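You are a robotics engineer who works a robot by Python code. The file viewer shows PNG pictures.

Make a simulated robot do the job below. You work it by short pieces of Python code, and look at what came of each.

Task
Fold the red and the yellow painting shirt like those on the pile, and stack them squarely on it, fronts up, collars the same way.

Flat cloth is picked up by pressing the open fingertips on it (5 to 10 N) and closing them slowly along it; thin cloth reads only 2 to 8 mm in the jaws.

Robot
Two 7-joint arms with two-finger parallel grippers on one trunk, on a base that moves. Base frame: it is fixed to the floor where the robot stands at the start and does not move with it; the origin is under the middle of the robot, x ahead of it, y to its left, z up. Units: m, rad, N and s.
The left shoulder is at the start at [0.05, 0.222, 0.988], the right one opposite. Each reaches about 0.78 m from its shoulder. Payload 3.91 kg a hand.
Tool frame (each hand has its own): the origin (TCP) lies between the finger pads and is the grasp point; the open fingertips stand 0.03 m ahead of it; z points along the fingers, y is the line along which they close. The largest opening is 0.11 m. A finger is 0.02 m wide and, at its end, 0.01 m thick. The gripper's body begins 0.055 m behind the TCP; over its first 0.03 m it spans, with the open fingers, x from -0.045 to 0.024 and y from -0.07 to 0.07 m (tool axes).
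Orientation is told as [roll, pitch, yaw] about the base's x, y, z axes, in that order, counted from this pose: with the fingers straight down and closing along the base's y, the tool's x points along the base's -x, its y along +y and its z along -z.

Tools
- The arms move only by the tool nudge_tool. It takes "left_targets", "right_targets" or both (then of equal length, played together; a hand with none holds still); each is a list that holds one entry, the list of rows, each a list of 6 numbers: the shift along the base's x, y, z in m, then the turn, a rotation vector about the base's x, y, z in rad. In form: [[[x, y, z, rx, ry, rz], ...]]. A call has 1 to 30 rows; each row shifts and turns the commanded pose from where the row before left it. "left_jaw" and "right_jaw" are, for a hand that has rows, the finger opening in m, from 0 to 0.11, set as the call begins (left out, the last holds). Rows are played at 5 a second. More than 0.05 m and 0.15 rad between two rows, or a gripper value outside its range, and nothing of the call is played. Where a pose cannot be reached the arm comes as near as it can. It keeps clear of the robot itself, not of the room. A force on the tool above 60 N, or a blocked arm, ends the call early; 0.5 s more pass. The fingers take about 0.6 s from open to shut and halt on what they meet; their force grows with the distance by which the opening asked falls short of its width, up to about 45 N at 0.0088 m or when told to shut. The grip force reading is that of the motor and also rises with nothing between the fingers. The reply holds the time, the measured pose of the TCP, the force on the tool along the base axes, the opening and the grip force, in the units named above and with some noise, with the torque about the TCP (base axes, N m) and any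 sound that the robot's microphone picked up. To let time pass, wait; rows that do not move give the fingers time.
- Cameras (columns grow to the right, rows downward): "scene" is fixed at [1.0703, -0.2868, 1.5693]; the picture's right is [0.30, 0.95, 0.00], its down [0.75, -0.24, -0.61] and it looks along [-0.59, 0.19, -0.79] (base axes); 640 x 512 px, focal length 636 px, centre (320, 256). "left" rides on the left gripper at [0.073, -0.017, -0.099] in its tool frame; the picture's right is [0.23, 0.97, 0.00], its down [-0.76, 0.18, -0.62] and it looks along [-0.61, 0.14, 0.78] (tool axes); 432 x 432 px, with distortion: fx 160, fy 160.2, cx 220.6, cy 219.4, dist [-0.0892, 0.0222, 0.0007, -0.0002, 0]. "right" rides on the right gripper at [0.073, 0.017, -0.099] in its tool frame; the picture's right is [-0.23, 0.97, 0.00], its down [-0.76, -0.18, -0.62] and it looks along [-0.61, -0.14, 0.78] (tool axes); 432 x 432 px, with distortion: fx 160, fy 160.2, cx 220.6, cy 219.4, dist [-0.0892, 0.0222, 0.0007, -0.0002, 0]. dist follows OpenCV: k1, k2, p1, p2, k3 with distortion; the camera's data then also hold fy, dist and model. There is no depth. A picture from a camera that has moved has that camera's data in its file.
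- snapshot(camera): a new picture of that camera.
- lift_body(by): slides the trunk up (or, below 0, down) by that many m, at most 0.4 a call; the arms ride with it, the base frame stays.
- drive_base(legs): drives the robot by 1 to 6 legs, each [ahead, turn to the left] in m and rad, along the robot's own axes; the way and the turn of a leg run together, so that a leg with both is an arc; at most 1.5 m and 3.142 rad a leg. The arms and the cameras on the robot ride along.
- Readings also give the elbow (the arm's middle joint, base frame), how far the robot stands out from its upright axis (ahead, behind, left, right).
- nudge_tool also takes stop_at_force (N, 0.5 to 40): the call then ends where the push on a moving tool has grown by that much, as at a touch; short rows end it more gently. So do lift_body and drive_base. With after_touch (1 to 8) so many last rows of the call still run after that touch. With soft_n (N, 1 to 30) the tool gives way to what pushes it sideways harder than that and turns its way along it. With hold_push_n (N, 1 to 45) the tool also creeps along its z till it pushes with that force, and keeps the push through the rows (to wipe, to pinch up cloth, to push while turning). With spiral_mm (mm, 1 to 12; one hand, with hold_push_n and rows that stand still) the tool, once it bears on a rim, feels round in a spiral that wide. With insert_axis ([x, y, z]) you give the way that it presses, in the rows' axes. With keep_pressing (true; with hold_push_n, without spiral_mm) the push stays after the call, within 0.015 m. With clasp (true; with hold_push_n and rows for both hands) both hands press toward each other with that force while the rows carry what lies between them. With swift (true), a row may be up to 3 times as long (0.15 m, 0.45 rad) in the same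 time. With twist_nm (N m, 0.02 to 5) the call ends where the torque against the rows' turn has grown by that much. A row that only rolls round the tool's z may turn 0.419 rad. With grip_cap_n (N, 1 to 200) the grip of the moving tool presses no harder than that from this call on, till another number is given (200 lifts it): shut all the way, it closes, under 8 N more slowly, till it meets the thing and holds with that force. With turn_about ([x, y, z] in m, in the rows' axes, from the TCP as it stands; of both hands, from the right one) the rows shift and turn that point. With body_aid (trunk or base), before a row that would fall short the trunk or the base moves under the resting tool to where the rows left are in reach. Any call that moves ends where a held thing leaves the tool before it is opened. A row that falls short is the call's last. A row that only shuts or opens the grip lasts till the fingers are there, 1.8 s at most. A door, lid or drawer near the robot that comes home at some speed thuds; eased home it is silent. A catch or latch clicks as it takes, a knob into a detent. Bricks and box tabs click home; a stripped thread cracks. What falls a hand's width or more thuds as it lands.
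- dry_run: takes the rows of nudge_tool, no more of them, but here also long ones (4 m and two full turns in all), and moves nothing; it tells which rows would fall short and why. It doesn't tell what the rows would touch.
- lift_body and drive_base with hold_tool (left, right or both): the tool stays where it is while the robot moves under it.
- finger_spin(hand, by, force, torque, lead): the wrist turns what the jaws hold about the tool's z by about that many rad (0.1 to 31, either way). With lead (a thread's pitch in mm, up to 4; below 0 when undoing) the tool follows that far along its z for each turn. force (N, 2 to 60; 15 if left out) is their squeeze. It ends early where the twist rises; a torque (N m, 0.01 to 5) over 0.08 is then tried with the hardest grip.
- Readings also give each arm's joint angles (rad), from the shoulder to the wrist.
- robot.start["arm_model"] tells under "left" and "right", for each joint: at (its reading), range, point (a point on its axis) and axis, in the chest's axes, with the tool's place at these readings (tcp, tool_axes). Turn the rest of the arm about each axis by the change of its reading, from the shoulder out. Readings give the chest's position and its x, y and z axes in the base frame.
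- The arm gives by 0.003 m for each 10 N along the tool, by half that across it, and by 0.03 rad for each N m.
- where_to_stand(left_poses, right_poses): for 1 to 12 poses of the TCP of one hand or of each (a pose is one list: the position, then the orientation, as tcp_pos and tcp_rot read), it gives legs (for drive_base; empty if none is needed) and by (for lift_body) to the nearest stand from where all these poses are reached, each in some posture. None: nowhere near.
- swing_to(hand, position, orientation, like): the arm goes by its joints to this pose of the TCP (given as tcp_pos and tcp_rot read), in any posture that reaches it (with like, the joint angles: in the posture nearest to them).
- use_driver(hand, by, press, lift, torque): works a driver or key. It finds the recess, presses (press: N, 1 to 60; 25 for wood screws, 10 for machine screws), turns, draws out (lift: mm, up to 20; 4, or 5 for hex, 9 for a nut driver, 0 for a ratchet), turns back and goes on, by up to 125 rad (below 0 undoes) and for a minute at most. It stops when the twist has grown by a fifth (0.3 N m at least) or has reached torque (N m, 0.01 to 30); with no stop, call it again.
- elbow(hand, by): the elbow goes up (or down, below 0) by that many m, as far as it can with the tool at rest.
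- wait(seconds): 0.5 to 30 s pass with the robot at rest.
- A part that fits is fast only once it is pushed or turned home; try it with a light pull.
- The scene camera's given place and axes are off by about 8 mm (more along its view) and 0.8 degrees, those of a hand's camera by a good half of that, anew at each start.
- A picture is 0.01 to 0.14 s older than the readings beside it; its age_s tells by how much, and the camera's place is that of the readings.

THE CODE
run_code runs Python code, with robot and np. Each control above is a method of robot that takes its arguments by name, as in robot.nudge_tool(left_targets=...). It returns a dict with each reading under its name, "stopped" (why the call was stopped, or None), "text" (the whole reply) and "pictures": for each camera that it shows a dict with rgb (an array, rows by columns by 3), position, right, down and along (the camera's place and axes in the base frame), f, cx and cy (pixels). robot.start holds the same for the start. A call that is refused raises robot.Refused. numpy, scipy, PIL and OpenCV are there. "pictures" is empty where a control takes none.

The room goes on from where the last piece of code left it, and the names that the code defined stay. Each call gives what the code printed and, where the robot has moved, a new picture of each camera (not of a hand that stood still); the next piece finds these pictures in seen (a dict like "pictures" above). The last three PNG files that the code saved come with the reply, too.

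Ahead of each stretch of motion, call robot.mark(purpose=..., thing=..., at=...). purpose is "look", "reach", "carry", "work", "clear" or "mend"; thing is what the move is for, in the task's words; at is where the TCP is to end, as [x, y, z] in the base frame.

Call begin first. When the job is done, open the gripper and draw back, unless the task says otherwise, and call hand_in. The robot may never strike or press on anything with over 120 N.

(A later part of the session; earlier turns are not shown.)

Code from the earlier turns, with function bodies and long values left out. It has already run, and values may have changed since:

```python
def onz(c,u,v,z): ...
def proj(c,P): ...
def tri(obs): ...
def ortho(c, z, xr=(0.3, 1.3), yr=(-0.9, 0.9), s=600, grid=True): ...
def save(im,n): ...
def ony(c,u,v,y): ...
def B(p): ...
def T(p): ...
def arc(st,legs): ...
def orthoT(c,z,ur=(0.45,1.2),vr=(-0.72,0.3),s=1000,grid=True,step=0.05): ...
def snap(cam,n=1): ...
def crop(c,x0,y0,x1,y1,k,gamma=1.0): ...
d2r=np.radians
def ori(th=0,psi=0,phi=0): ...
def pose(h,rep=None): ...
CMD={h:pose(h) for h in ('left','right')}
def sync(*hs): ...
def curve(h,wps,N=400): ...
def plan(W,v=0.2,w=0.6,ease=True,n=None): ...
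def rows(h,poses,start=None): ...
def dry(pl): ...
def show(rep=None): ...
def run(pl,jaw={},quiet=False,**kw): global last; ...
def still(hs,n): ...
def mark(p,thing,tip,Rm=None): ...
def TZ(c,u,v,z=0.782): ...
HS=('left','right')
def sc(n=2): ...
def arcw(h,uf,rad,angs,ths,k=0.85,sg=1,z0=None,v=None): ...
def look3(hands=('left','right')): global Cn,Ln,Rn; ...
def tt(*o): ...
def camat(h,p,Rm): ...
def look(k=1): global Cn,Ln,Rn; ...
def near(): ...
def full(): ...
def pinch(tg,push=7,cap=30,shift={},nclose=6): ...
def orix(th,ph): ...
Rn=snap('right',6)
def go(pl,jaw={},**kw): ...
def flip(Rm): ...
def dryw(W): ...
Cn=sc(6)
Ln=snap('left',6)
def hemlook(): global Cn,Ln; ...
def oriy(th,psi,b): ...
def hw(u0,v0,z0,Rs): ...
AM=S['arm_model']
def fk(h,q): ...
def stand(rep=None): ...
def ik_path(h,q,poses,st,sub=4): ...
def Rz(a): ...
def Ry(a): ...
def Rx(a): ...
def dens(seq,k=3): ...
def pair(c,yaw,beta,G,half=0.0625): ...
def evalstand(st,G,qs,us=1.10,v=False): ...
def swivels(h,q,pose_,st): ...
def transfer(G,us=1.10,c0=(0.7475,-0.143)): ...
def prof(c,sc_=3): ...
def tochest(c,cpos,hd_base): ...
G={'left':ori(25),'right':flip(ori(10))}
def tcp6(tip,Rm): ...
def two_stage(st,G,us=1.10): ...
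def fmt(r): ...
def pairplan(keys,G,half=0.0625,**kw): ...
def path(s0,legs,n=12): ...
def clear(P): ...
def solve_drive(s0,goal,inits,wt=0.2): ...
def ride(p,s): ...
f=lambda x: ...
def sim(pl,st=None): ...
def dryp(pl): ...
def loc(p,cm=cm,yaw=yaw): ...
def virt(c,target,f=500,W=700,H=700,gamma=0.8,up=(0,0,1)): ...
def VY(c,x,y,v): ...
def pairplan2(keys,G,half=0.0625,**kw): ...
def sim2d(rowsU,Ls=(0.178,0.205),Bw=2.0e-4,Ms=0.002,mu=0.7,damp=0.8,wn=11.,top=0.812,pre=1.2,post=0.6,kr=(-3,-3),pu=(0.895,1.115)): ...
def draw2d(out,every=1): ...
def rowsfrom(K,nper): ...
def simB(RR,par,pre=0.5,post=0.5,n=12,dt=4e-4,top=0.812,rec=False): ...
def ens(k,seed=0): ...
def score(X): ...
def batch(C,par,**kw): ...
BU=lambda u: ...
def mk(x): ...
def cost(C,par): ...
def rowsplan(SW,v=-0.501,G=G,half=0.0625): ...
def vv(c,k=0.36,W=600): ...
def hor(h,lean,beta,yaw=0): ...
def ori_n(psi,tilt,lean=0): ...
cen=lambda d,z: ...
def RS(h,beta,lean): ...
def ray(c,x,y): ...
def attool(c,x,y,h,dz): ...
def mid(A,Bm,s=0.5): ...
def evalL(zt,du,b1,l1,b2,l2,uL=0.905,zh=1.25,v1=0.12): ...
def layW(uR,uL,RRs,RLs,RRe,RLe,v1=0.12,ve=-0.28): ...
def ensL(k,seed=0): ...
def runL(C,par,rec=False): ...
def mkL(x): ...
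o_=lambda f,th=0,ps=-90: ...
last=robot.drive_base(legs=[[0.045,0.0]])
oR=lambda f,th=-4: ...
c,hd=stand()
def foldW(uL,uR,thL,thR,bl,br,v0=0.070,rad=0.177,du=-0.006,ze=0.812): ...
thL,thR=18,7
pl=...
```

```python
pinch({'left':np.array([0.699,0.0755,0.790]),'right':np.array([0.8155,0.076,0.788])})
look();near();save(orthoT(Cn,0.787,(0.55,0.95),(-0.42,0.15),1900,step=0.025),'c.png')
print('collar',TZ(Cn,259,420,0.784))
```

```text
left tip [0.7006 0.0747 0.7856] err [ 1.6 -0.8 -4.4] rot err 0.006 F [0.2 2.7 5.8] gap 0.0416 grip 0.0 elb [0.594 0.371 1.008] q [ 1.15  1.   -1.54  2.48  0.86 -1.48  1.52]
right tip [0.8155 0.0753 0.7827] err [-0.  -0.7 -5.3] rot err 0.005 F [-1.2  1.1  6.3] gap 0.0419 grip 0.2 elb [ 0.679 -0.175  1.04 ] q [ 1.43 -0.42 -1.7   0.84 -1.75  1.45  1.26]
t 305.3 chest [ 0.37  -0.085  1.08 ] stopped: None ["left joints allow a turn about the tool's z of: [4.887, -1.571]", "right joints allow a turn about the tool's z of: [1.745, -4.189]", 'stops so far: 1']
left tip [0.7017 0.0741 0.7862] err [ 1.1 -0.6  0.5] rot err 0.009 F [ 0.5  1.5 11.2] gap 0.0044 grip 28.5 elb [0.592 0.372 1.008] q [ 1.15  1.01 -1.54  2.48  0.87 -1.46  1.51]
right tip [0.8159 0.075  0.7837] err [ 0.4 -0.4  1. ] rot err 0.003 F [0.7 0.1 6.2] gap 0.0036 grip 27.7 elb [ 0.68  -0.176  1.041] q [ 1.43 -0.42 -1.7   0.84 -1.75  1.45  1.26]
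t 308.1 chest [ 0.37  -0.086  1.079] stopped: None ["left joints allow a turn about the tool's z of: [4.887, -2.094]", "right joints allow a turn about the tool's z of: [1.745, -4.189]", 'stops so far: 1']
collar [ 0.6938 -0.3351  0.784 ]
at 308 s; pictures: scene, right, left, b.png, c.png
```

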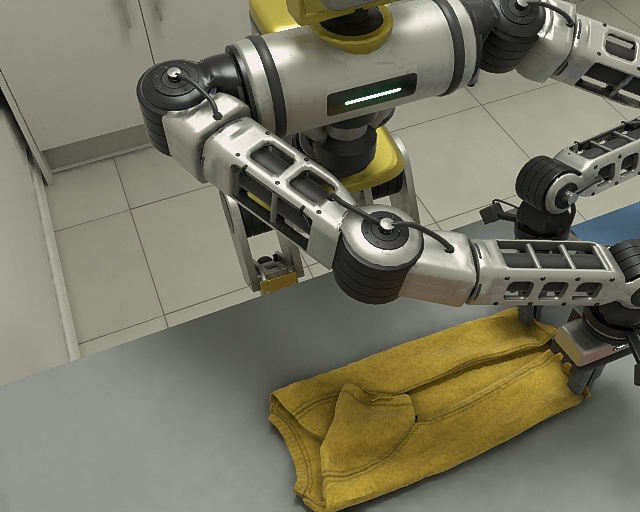

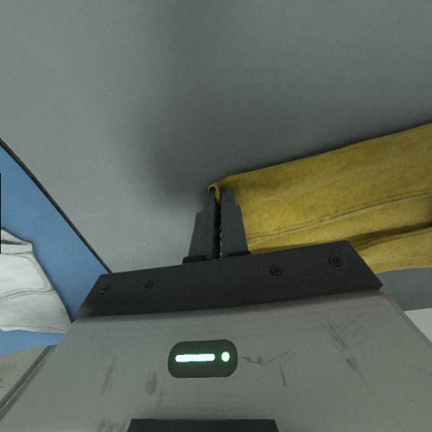

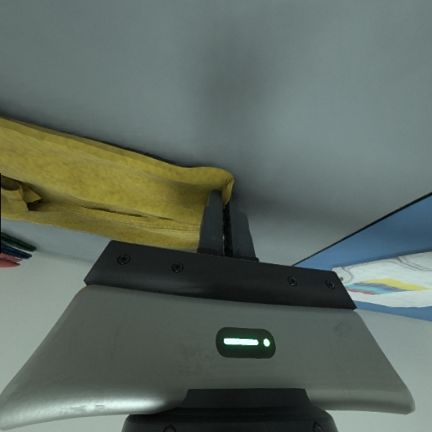

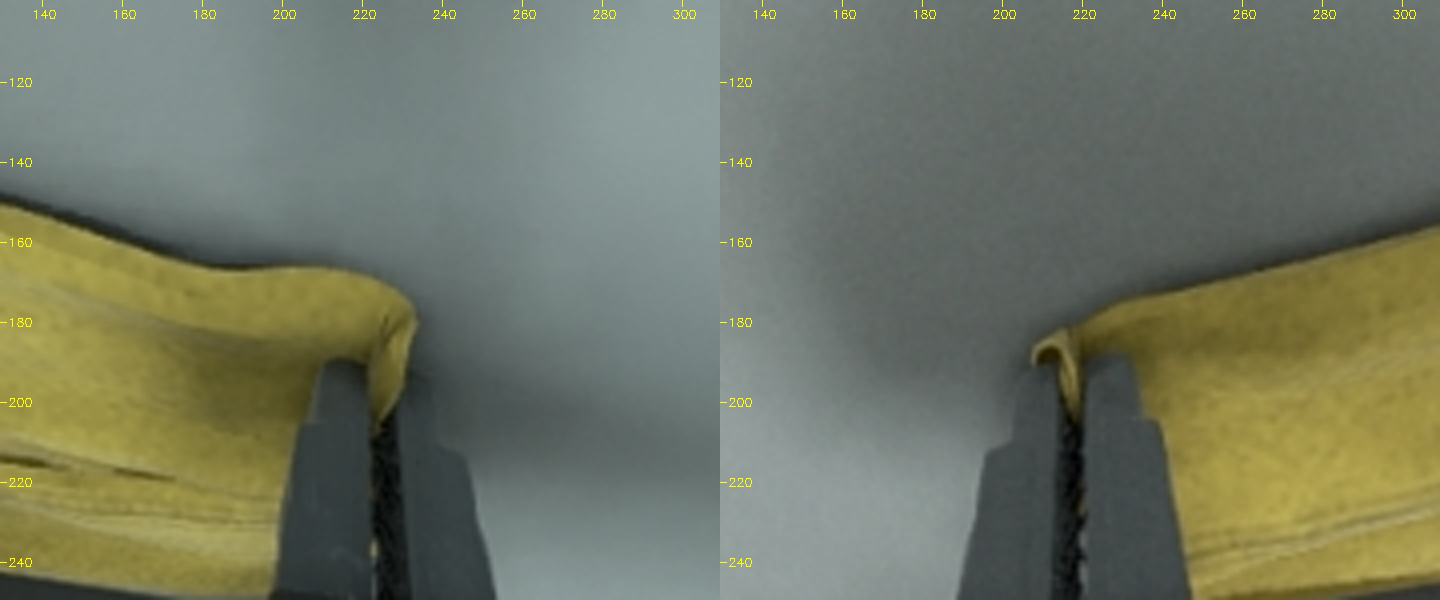

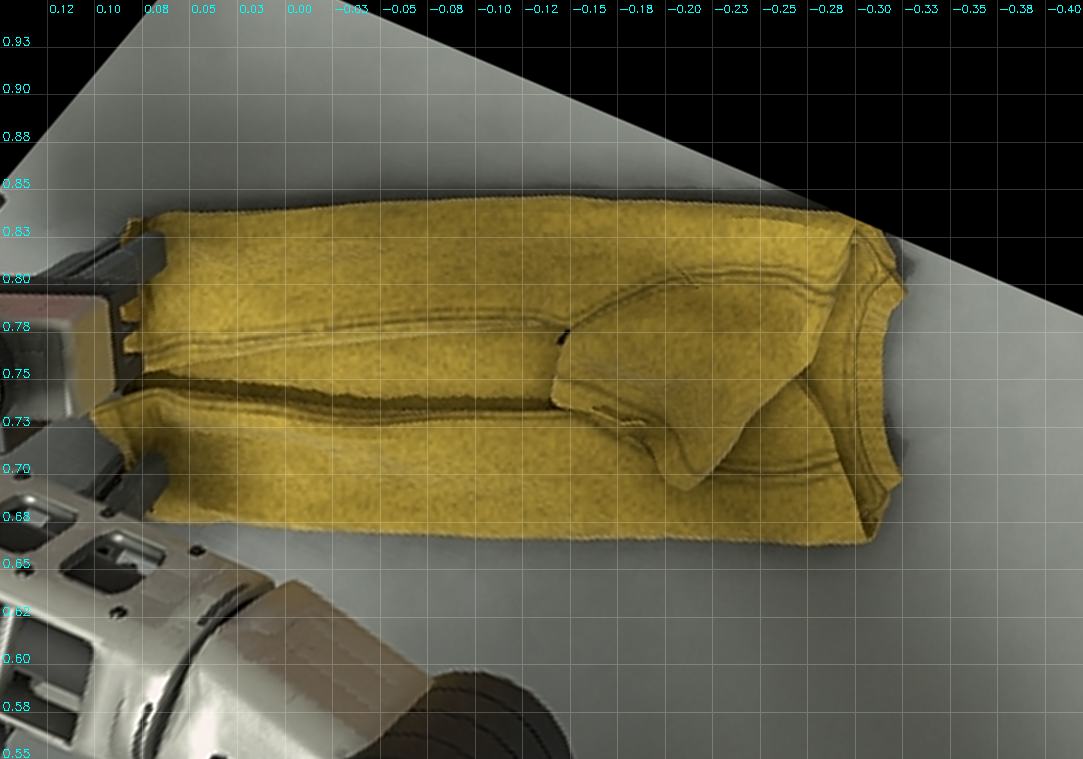

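```python
A=[20,45,70,95,120,145,162]; rad=0.174
def hw(u0,v0,z0,Rs): return [([u0-0.006*(1-np.cos(d2r(a)))/2,v0-rad+rad*np.cos(d2r(a)),z0+0.004+0.145*np.sin(d2r(a))],Rm) for a,Rm in zip(A,Rs)]
pl=plan({'left':hw(0.7012,0.0742,0.7865,[orix(thL,f) for f in (0,4,9,13,13,11,9)]),
         'right':hw(0.8159,0.075,0.7865,[flip(orix(thR,f)) for f in (-1,4,11,18,23,26,27)])},v=0.16,w=0.5)
o=sim(pl); print(dryp(pl)[:300])
for b in (12,8,4,0,-4):
    print(b,round(ik_path('left',o['left'][-1][0],[([0.695,-0.274,0.81],orix(thL,b))],stand())[0][2],4))
```

```text
left max err 0.0241 elbow v min -0.004 z min 1.014 q end [ 1.28 -0.39 -1.48  1.4   1.   -1.94  1.74]
right max err 0.0002 elbow v min -0.558 z min 1.028 q end [ 1.23  1.03 -1.31  1.89 -1.5   1.17  0.79]
left hand would fall short: row 15, 16 (row 15: joint 2 at its end (1 is at the shoulder); short by 0.013 m and 0.017 rad; no clear posture reaches the last pose from here; with body_aid the robot looks for a place from which the rows are in reach)
12 0.0258
8 0.0321
4 0.0
0 0.0
-4 0.0
at 308 s; pictures: scene
```

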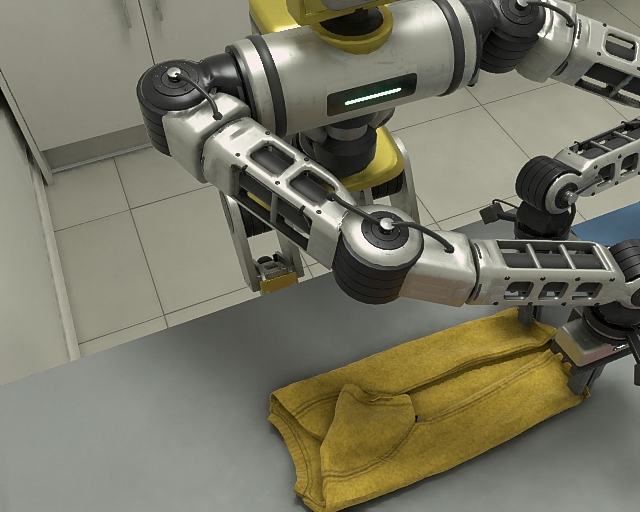

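```python
pl=plan({'left':hw(0.7012,0.0742,0.7865,[orix(thL,f) for f in (0,4,9,12,10,6,2)]),
         'right':hw(0.8159,0.075,0.7865,[flip(orix(thR,f)) for f in (-1,4,11,18,23,26,27)])},v=0.16,w=0.5)
o=sim(pl)
mark('work','yellow painting shirt (fold it in half)',[0.81,-0.275,0.81],flip(orix(thR,25)))
go(pl); sync()
look();save(np.hstack([crop(Ln,110,60,400,280,3,0.75),crop(Rn,40,60,330,280,3,0.75)]),'b.png');save(orthoT(Cn,0.795,(0.55,0.95),(-0.45,0.0),2000,step=0.025),'c.png')
save(np.hstack([orthoT(c,0.787,(0.6,0.9),(-0.38,-0.06),2200,step=0.02) for c in (Ln,Rn)]),'a.png')
```

```text
left max err 0.0002 elbow v min 0.008 z min 1.014 q end [ 1.47 -0.35 -1.61  1.5   1.18 -1.68  1.85]
right max err 0.0002 elbow v min -0.558 z min 1.028 q end [ 1.23  1.03 -1.31  1.89 -1.5   1.17  0.79]
left tip [ 0.6958 -0.2641  0.8319] err [ 0.5  1.2 -3.4] rot err 0.01 F [1.1 0.3 0.1] gap 0.0042 grip 28.0 elb [0.691 0.002 1.103] q [ 1.68 -0.38 -1.77  1.49  1.41 -1.48  1.91]
right tip [ 0.8105 -0.265   0.8299] err [ 0.4 -0.5 -5.4] rot err 0.004 F [-1.9  0.2  0.4] gap 0.0034 grip 27.5 elb [ 0.568 -0.556  1.011] q [ 1.12  1.02 -1.19  1.89 -1.54  1.21  0.79]
t 311.7 chest [ 0.371 -0.085  1.078] stopped: None ["left joints allow a turn about the tool's z of: [4.887, -1.047]", "right joints allow a turn about the tool's z of: [2.094, -3.665]", 'stops so far: 1']
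at 312 s; pictures: scene, right, left, b.png, c.png, a.png
```

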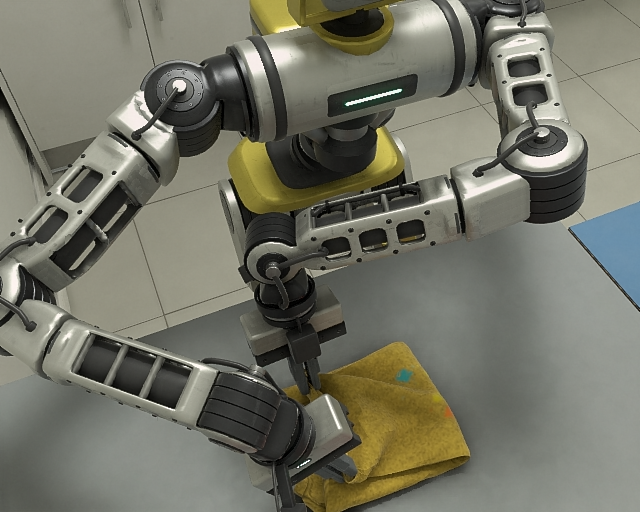

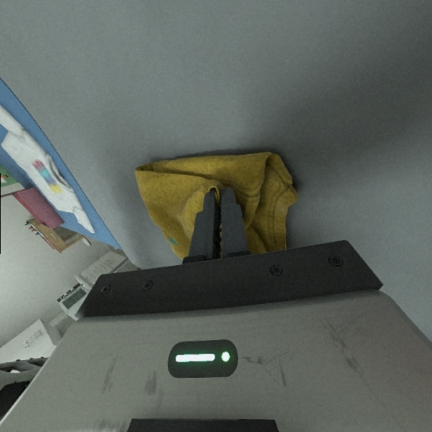

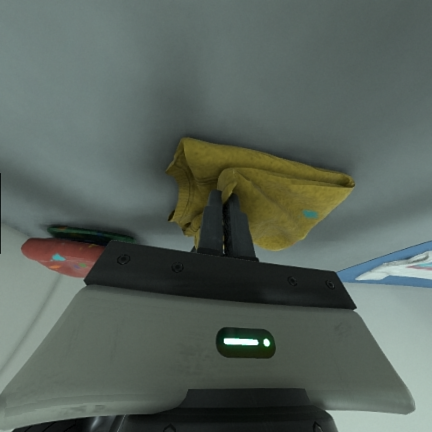

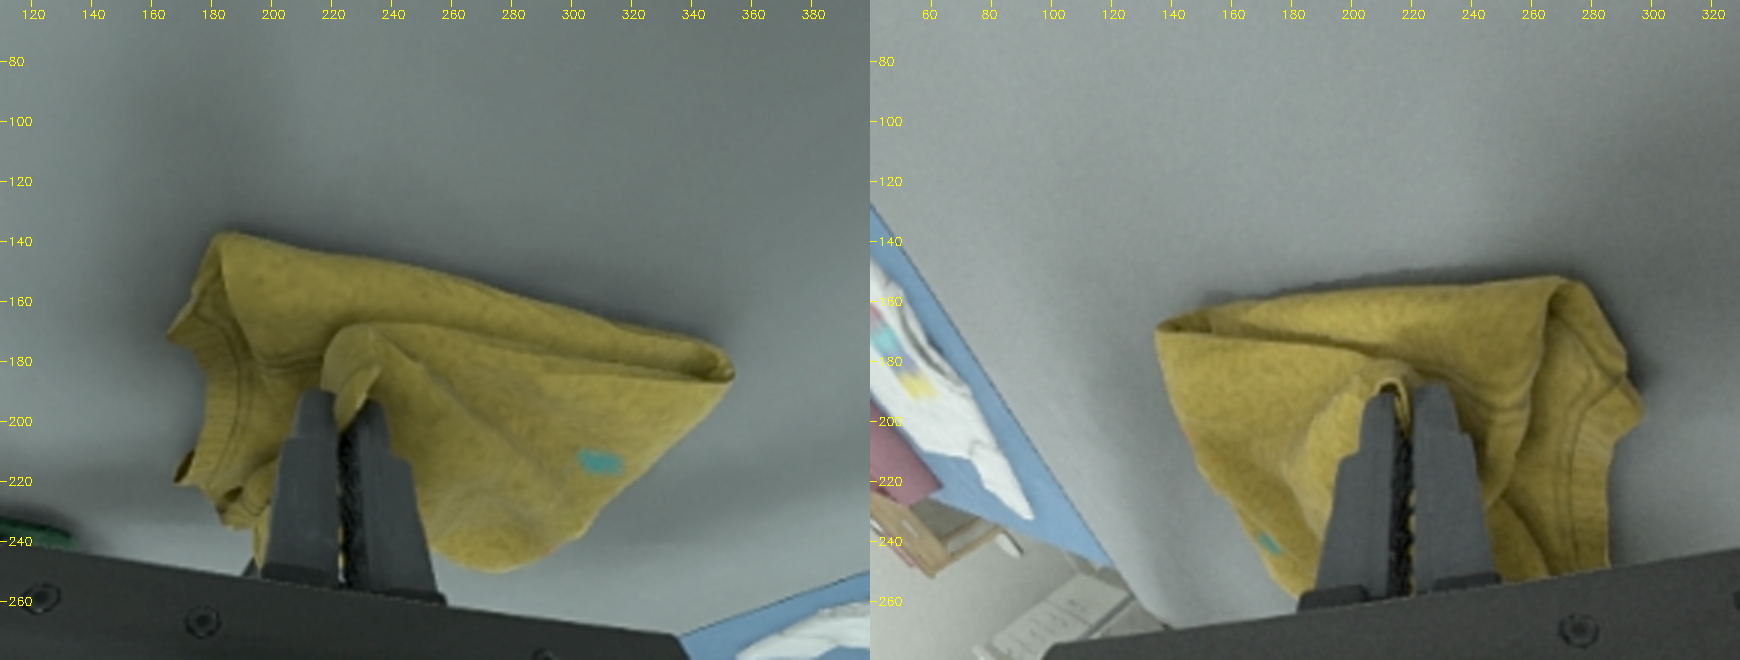

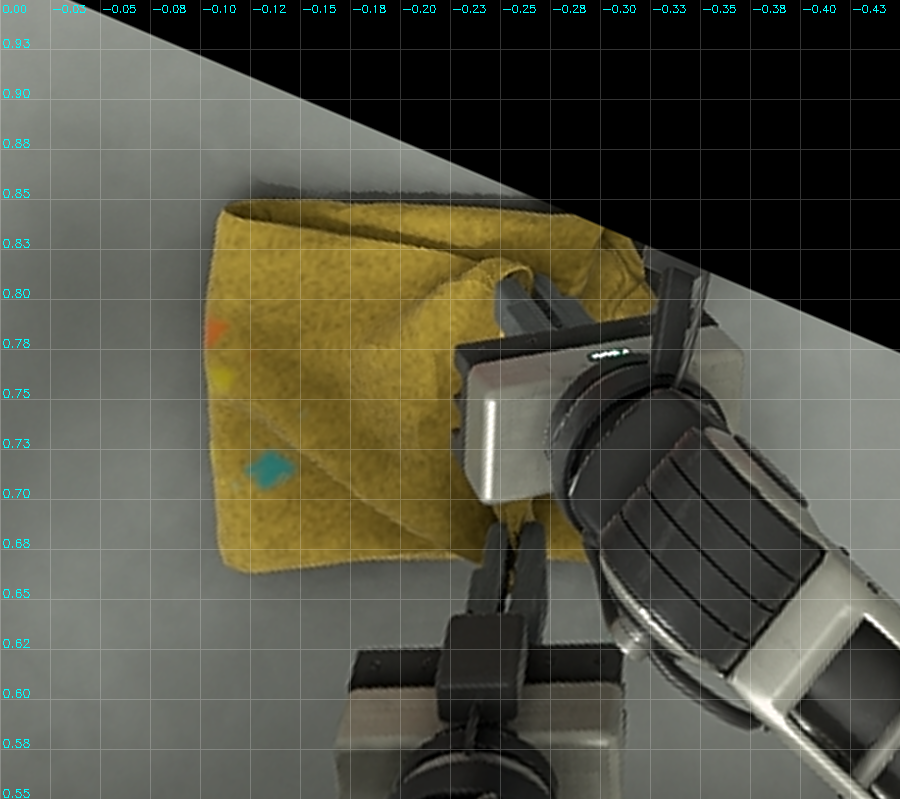

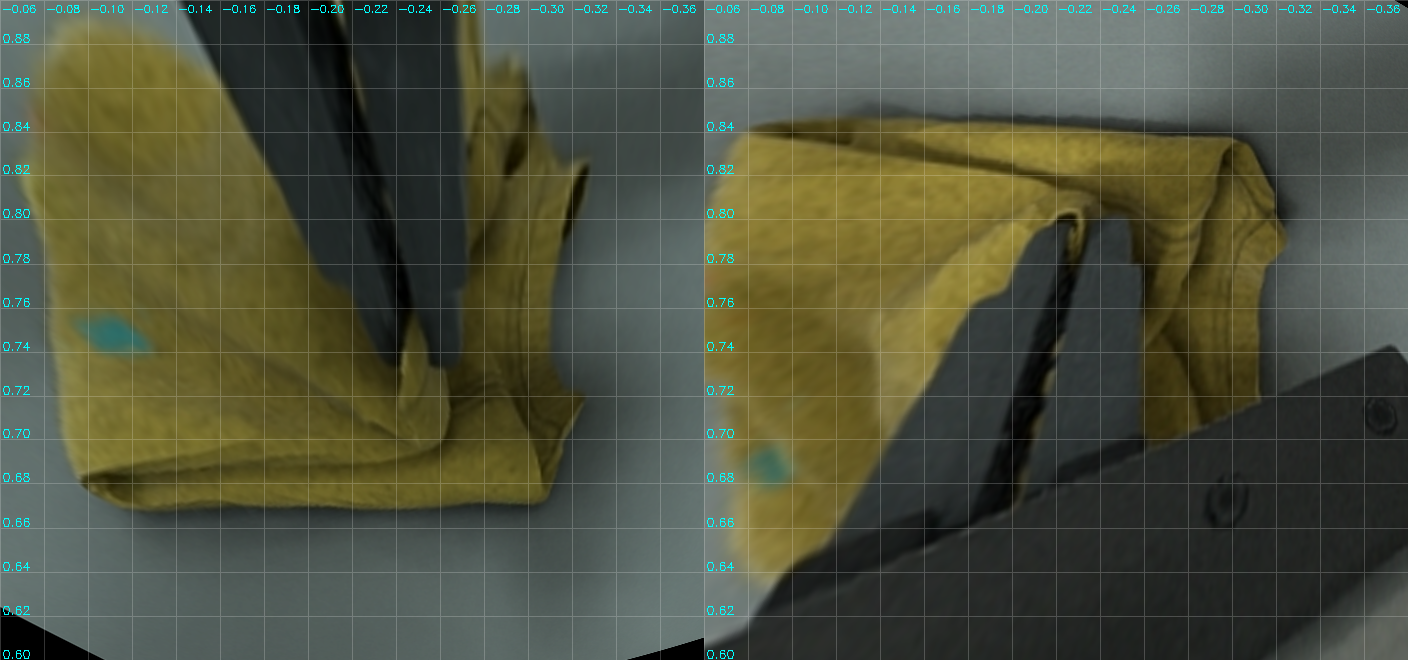

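```python
go(plan({'left':[([0.695,-0.274,0.807],orix(thL,-2))],'right':[([0.810,-0.276,0.807],flip(orix(thR,25)))]},v=0.06,w=0.4),quiet=True)
pl=plan({'left':[([0.695,-0.296,0.804],orix(thL,-10)),([0.695,-0.324,0.802],orix(thL,-19)),([0.69,-0.31,0.86],orix(thL,-17))],
         'right':[([0.810,-0.298,0.805],flip(orix(thR,13))),([0.810,-0.326,0.802],flip(orix(thR,0))),([0.81,-0.31,0.86],flip(orix(thR,0)))]},v=0.07,w=0.5); pl={h:[CMD[h]]+pl[h] for h in pl}
o=sim(pl)
mark('clear','yellow painting shirt',*pl['right'][-1])
go(pl,jaw={'left':0.016,'right':0.016})
look();save(np.hstack([crop(Ln,130,40,420,260,3,0.75),crop(Rn,0,40,290,260,3,0.75)]),'b.png');save(orthoT(Cn,0.795,(0.55,0.95),(-0.45,0.0),2000,step=0.025),'c.png')
save(np.hstack([orthoT(c,0.792,(0.6,0.9),(-0.38,-0.06),2200,step=0.02) for c in (Ln,Rn)]),'a.png')
```

```text
left max err 0.0003 elbow v min 0.005 z min 1.068 q end [ 1.66 -0.29 -1.69  1.62  1.24 -1.28  2.06]
right max err 0.0003 elbow v min -0.557 z min 1.006 q end [ 1.34  0.9  -1.29  1.93 -1.77  1.65  0.96]
left tip [ 0.689  -0.3098  0.86  ] err [-1.   0.2  0. ] rot err 0.004 F [1.1 0.8 1. ] gap 0.0161 grip 0.1 elb [0.702 0.025 1.1  ] q [ 1.66 -0.29 -1.69  1.63  1.23 -1.28  2.07]
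right tip [ 0.8098 -0.3093  0.8607] err [-0.2  0.7  0.7] rot err 0.007 F [ 0.8  0.3 -2.4] gap 0.0156 grip 0.0 elb [ 0.607 -0.534  1.041] q [ 1.36  0.9  -1.3   1.92 -1.76  1.64  0.96]
t 320.9 chest [ 0.371 -0.085  1.078] stopped: None ["left joints allow a turn about the tool's z of: [5.061, -1.222]", "right joints allow a turn about the tool's z of: [2.094, -3.84]", 'stops so far: 1']
at 321 s; pictures: scene, right, left, b.png, c.png, a.png
```

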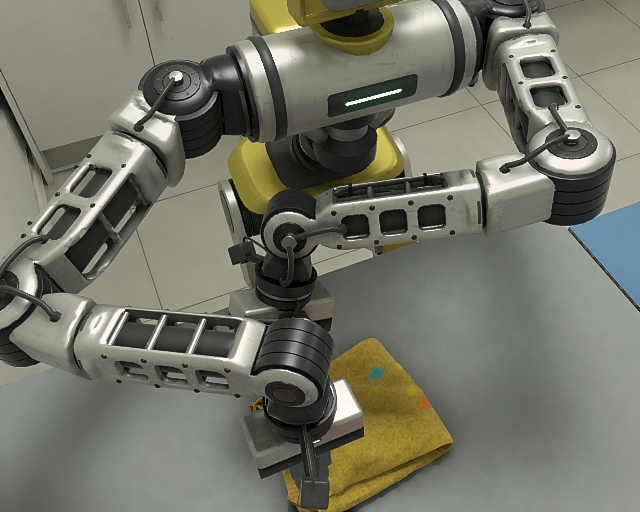

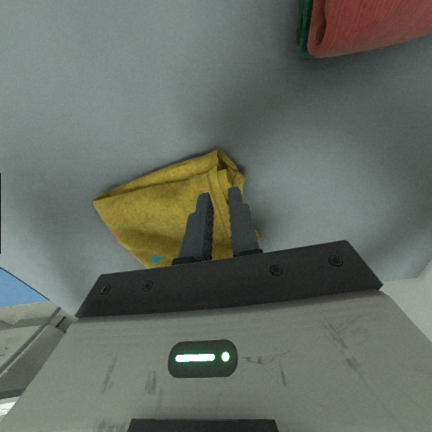

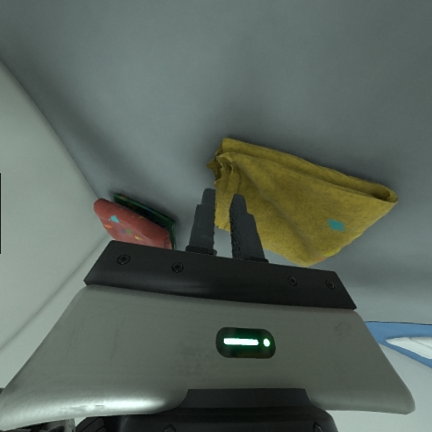

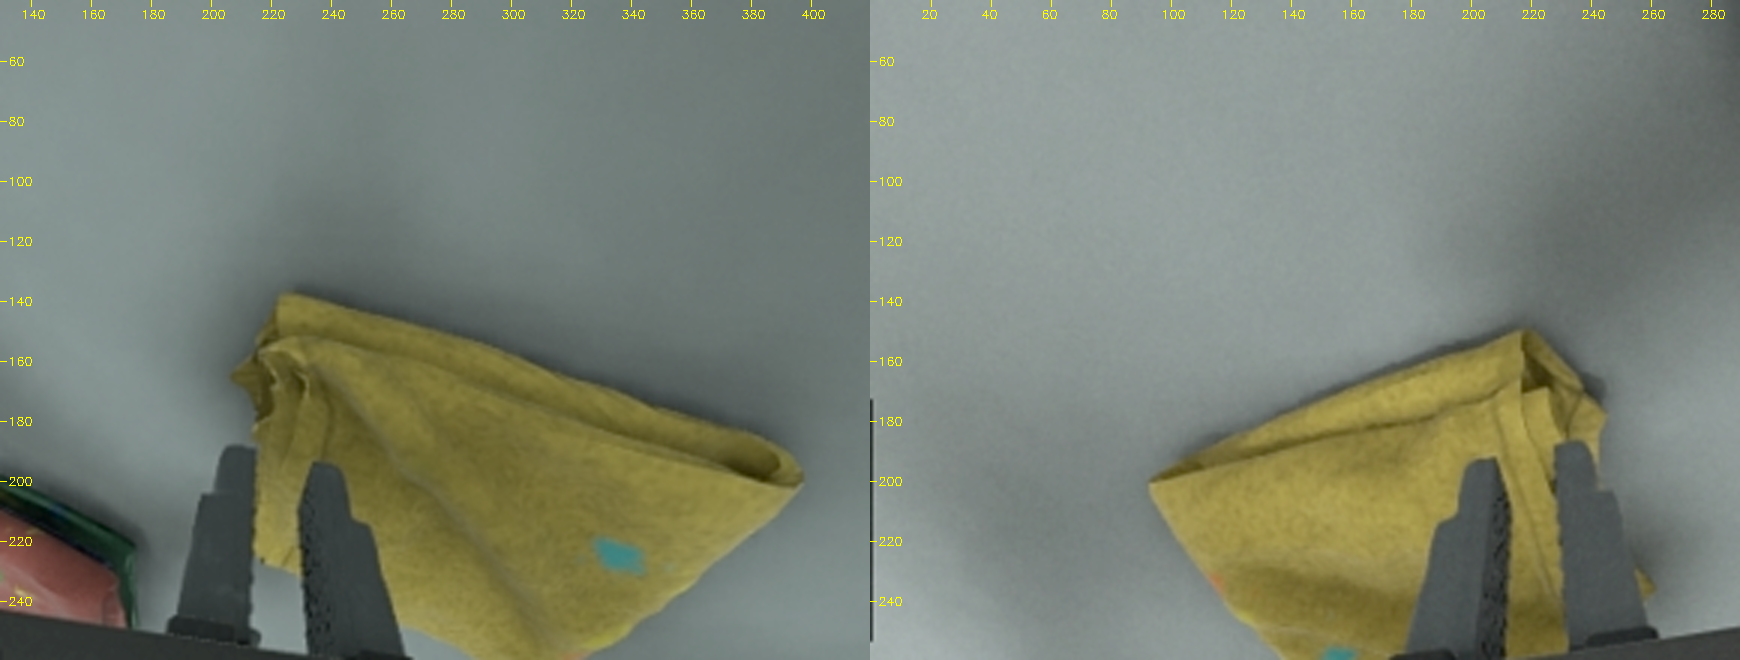

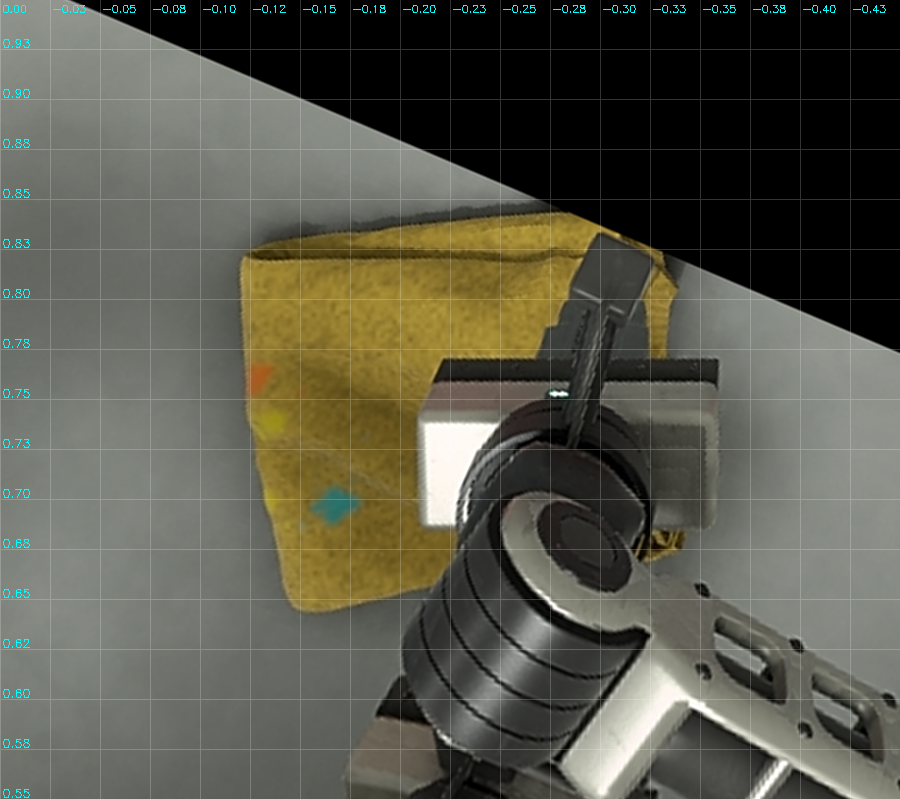

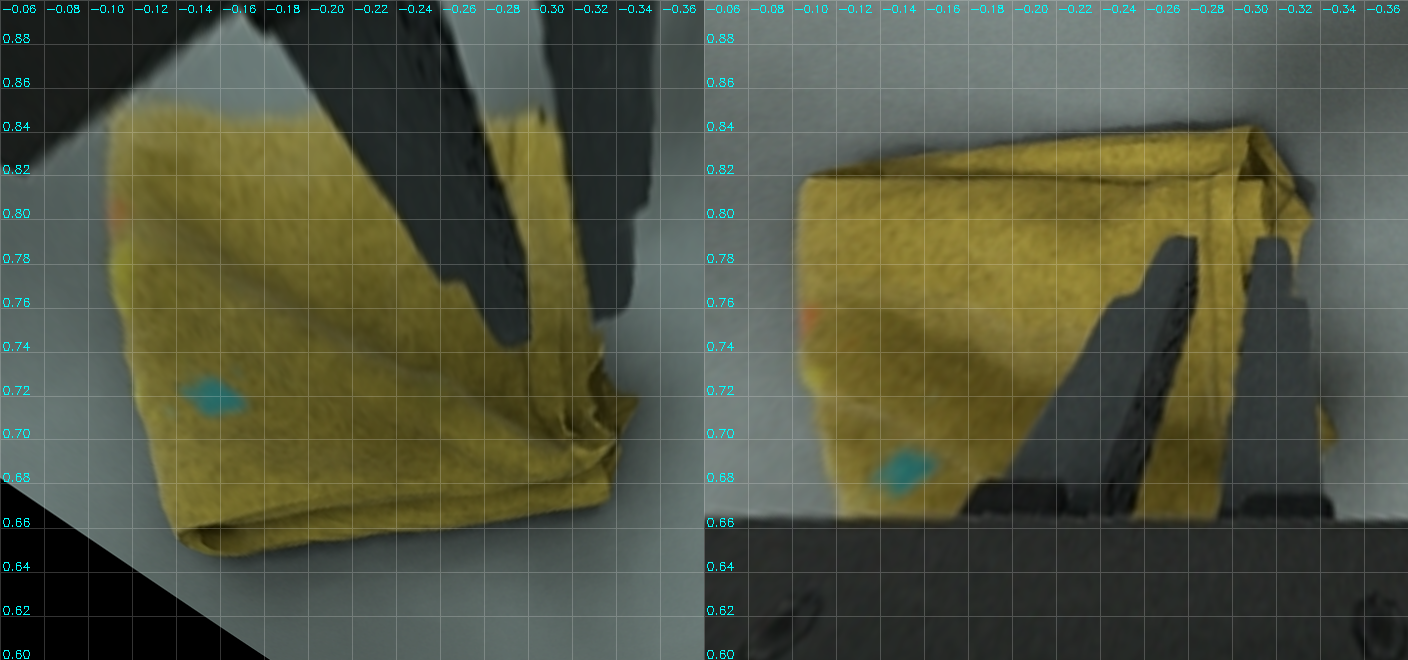

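```python
HALF=0.059
for g in ((25,10),(22,10),(20,8)):
    Gy={'left':ori(g[0]),'right':flip(ori(g[1]))}
    hv=pair([0.7365,-0.148,0.835],7,-5,Gy,HALF); gp=pair([0.7365,-0.148,0.785],7,-5,Gy,HALF)
    up=[pair(*k,Gy,HALF) for k in [([0.739,-0.156,0.83],7,-5),([0.755,-0.185,0.93],3,-2),([0.80,-0.21,1.10],-12,3)]]
    pl=plan({h:[(hv[h][0]+[0,-0.08,0.03],mid(CMD[h][1],hv[h][1],0.55)),hv[h],gp[h]]+[p[h] for p in up] for h in HS},v=0.2)
    o=sim(pl); print(g,dryp(pl)[:400])
```

```text
left max err 0.0002 elbow v min 0.031 z min 1.099 q end [ 2.1  -0.07 -1.33  1.52  1.66 -1.78  1.42]
right max err 0.0003 elbow v min -0.526 z min 1.007 q end [ 1.86  0.44 -1.17  1.39 -1.54  2.01  1.17]
(25, 10) every row is in reach
left max err 0.0002 elbow v min 0.032 z min 1.095 q end [ 2.1  -0.08 -1.33  1.47  1.69 -1.79  1.39]
right max err 0.0003 elbow v min -0.526 z min 1.007 q end [ 1.86  0.44 -1.17  1.39 -1.54  2.01  1.17]
(22, 10) every row is in reach
left max err 0.0003 elbow v min 0.032 z min 1.093 q end [ 2.09 -0.08 -1.32  1.44  1.71 -1.81  1.37]
right max err 0.0001 elbow v min -0.525 z min 1.008 q end [ 1.88  0.44 -1.21  1.35 -1.5   2.    1.16]
(20, 8) every row is in reach
at 321 s; pictures: scene
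```

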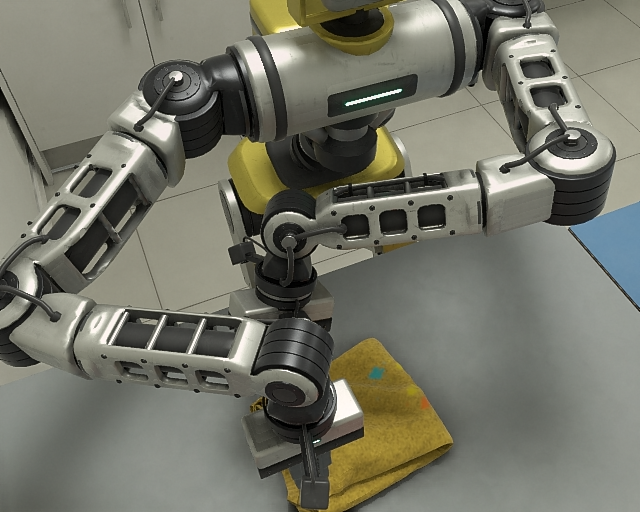

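```python
hv=pair([0.7365,-0.147,0.832],7,-5,G,HALF)
mark('reach','yellow painting shirt (fold edge)',*pair([0.7365,-0.147,0.786],7,-5,G,HALF)['left'])
go(plan({h:[(hv[h][0]+[0.008,-0.07,0.026],mid(CMD[h][1],hv[h][1],0.55)),hv[h]] for h in HS},v=0.18),jaw={'left':0.052,'right':0.052})
look();save(np.hstack([orthoT(c,0.793,(0.60,0.90),(-0.38,-0.06),2200,step=0.02) for c in (Ln,Rn)]),'a.png');save(orthoT(Cn,0.793,(0.55,0.95),(-0.45,0.0),2000,step=0.025),'c.png')
save(np.hstack([crop(Ln,20,90,290,260,3,0.75),crop(Rn,150,90,420,260,3,0.75)]),'b.png')
```

```text
left tip [ 0.6769 -0.1542  0.8317] err [-1.  -0.1 -0.3] rot err 0.004 F [1.6 0.  0.6] gap 0.0523 grip 0.1 elb [0.718 0.091 1.12 ] q [ 1.73 -0.06 -1.84  2.09  1.19 -1.49  2.38]
right tip [ 0.7949 -0.1391  0.8329] err [-0.2  0.7  0.9] rot err 0.006 F [-0.5  0.1 -1.6] gap 0.0515 grip 0.1 elb [ 0.693 -0.405  1.023] q [ 1.36  0.37 -1.44  1.83 -1.94  1.71  1.27]
t 322.7 chest [ 0.371 -0.085  1.08 ] stopped: None ["left joints allow a turn about the tool's z of: [5.411, -0.873]", "right joints allow a turn about the tool's z of: [1.92, -4.363]", 'stops so far: 1']
at 323 s; pictures: scene, right, left, a.png, c.png, b.png
```

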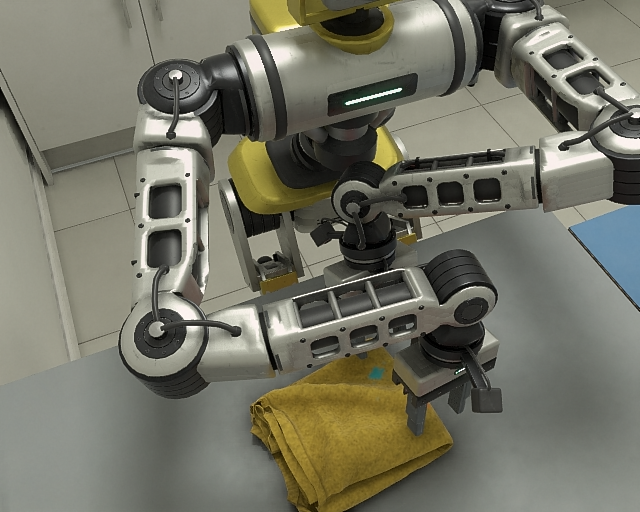

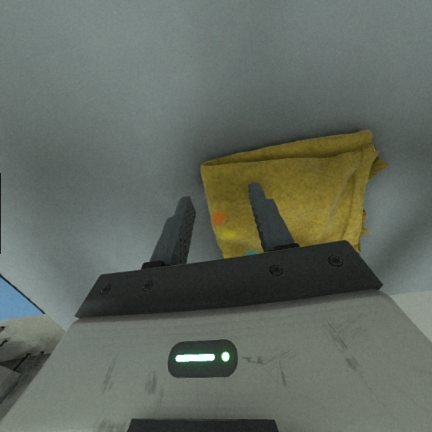

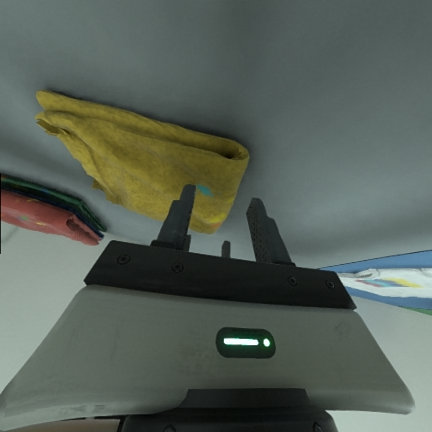

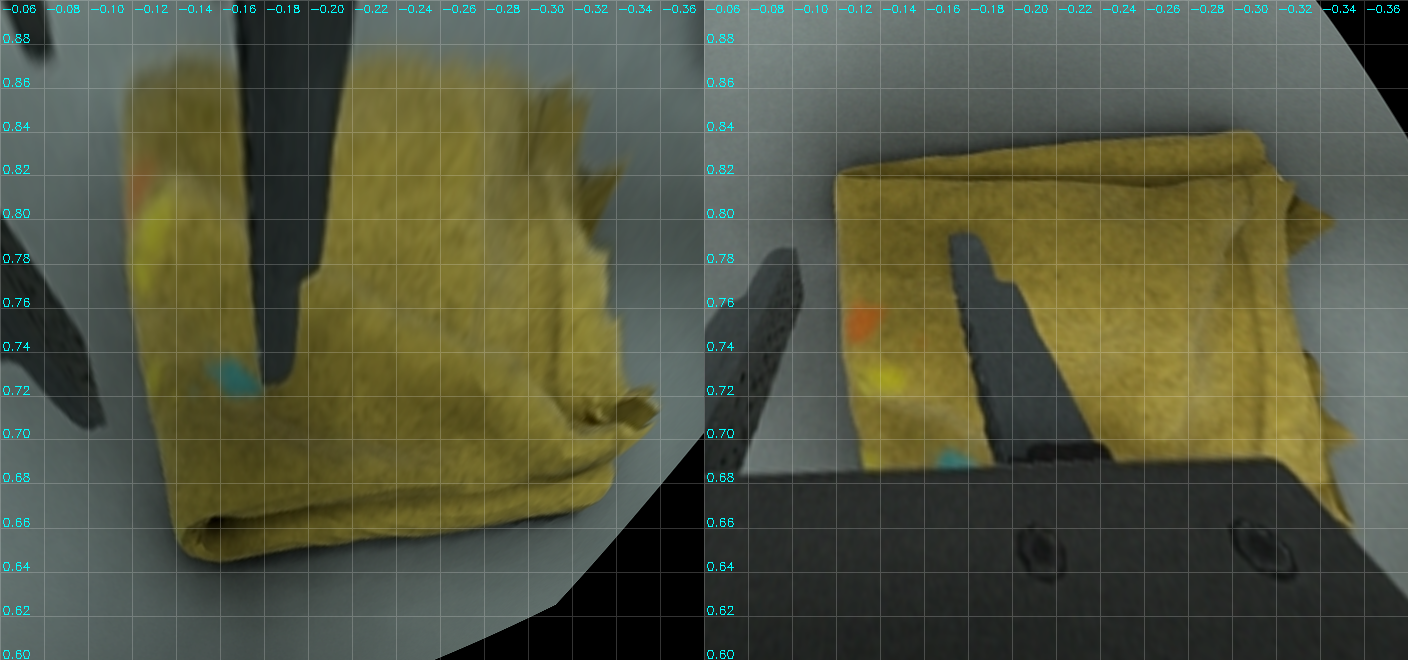

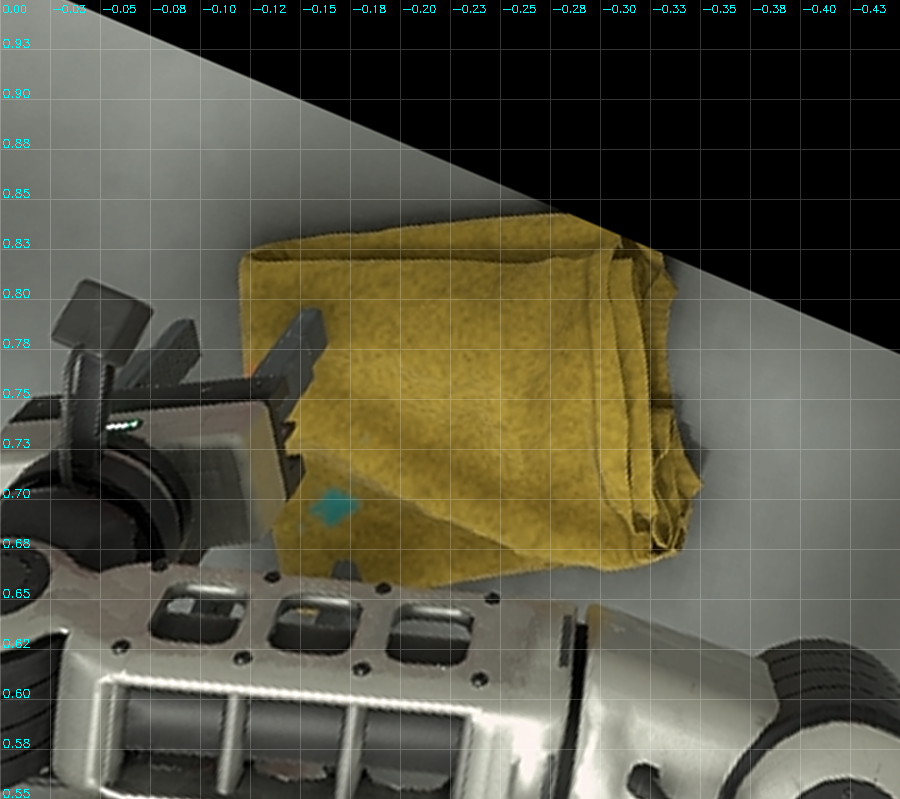

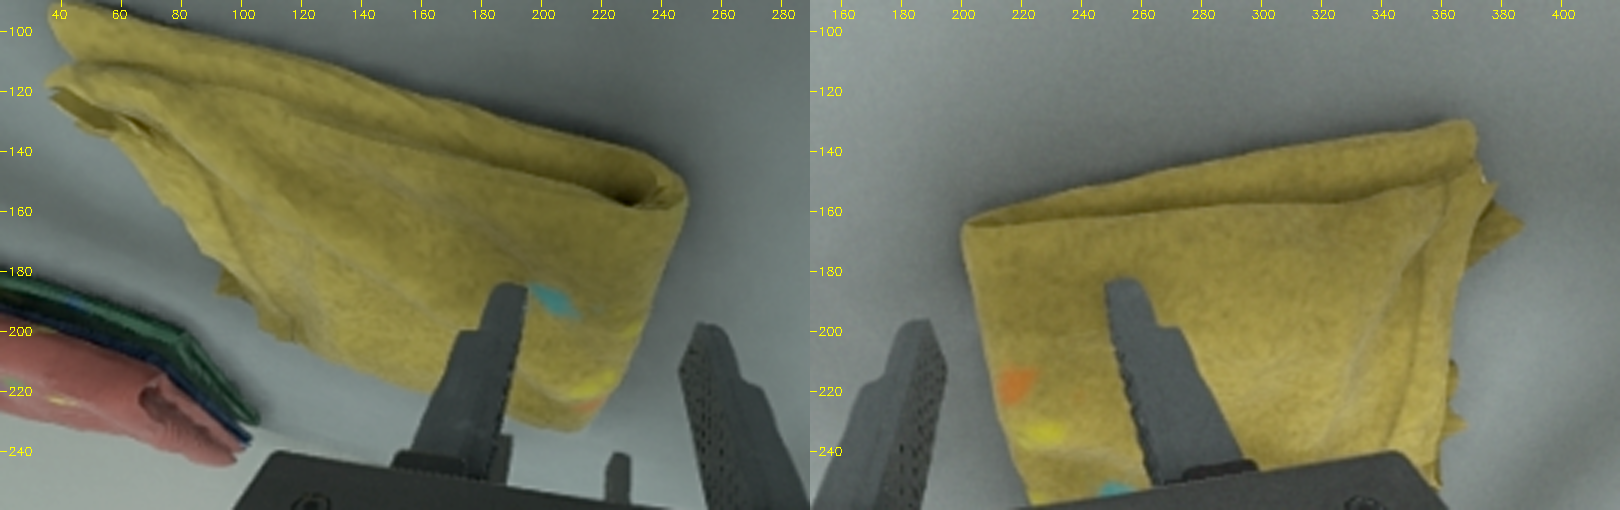

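```python
tg={'left':np.array([0.6765,-0.1565,0.790]),'right':np.array([0.7937,-0.1415,0.790])}
pinch(tg)
look(); near(); save(crop(Cn,220,300,500,512,4),'a.png')
```

```text
left tip [ 0.6764 -0.1571  0.7892] err [-0.1 -0.6 -0.8] rot err 0.005 F [0.4 1.5 6.8] gap 0.0523 grip 0.0 elb [0.719 0.08  1.093] q [ 1.64 -0.1  -1.94  2.05  1.07 -1.45  2.41]
right tip [ 0.7942 -0.141   0.7867] err [ 0.5  0.5 -3.3] rot err 0.006 F [-1.4  1.2  3.3] gap 0.0515 grip 0.2 elb [ 0.687 -0.406  1.001] q [ 1.28  0.38 -1.5   1.81 -2.03  1.63  1.26]
t 325.5 chest [ 0.37  -0.085  1.08 ] stopped: None ["left joints allow a turn about the tool's z of: [3.491, -1.047]", "right joints allow a turn about the tool's z of: [1.92, -4.363]", 'stops so far: 1']
left tip [ 0.6764 -0.1576  0.7905] err [ 0.  -0.5  1.3] rot err 0.002 F [ 1.6 -0.8  8.7] gap 0.007 grip 30.7 elb [0.719 0.081 1.093] q [ 1.64 -0.1  -1.94  2.05  1.07 -1.46  2.41]
right tip [ 0.7946 -0.1407  0.787 ] err [0.4 0.3 0.3] rot err 0.003 F [-2.2  0.4  6.7] gap 0.0073 grip 31.8 elb [ 0.687 -0.406  1.001] q [ 1.28  0.38 -1.5   1.81 -2.03  1.63  1.26]
t 328.7 chest [ 0.37  -0.085  1.08 ] stopped: None ["left joints allow a turn about the tool's z of: [3.665, -1.047]", "right joints allow a turn about the tool's z of: [2.094, -4.363]", 'stops so far: 1']
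at 329 s; pictures: scene, right, left, b.png, a.png
```

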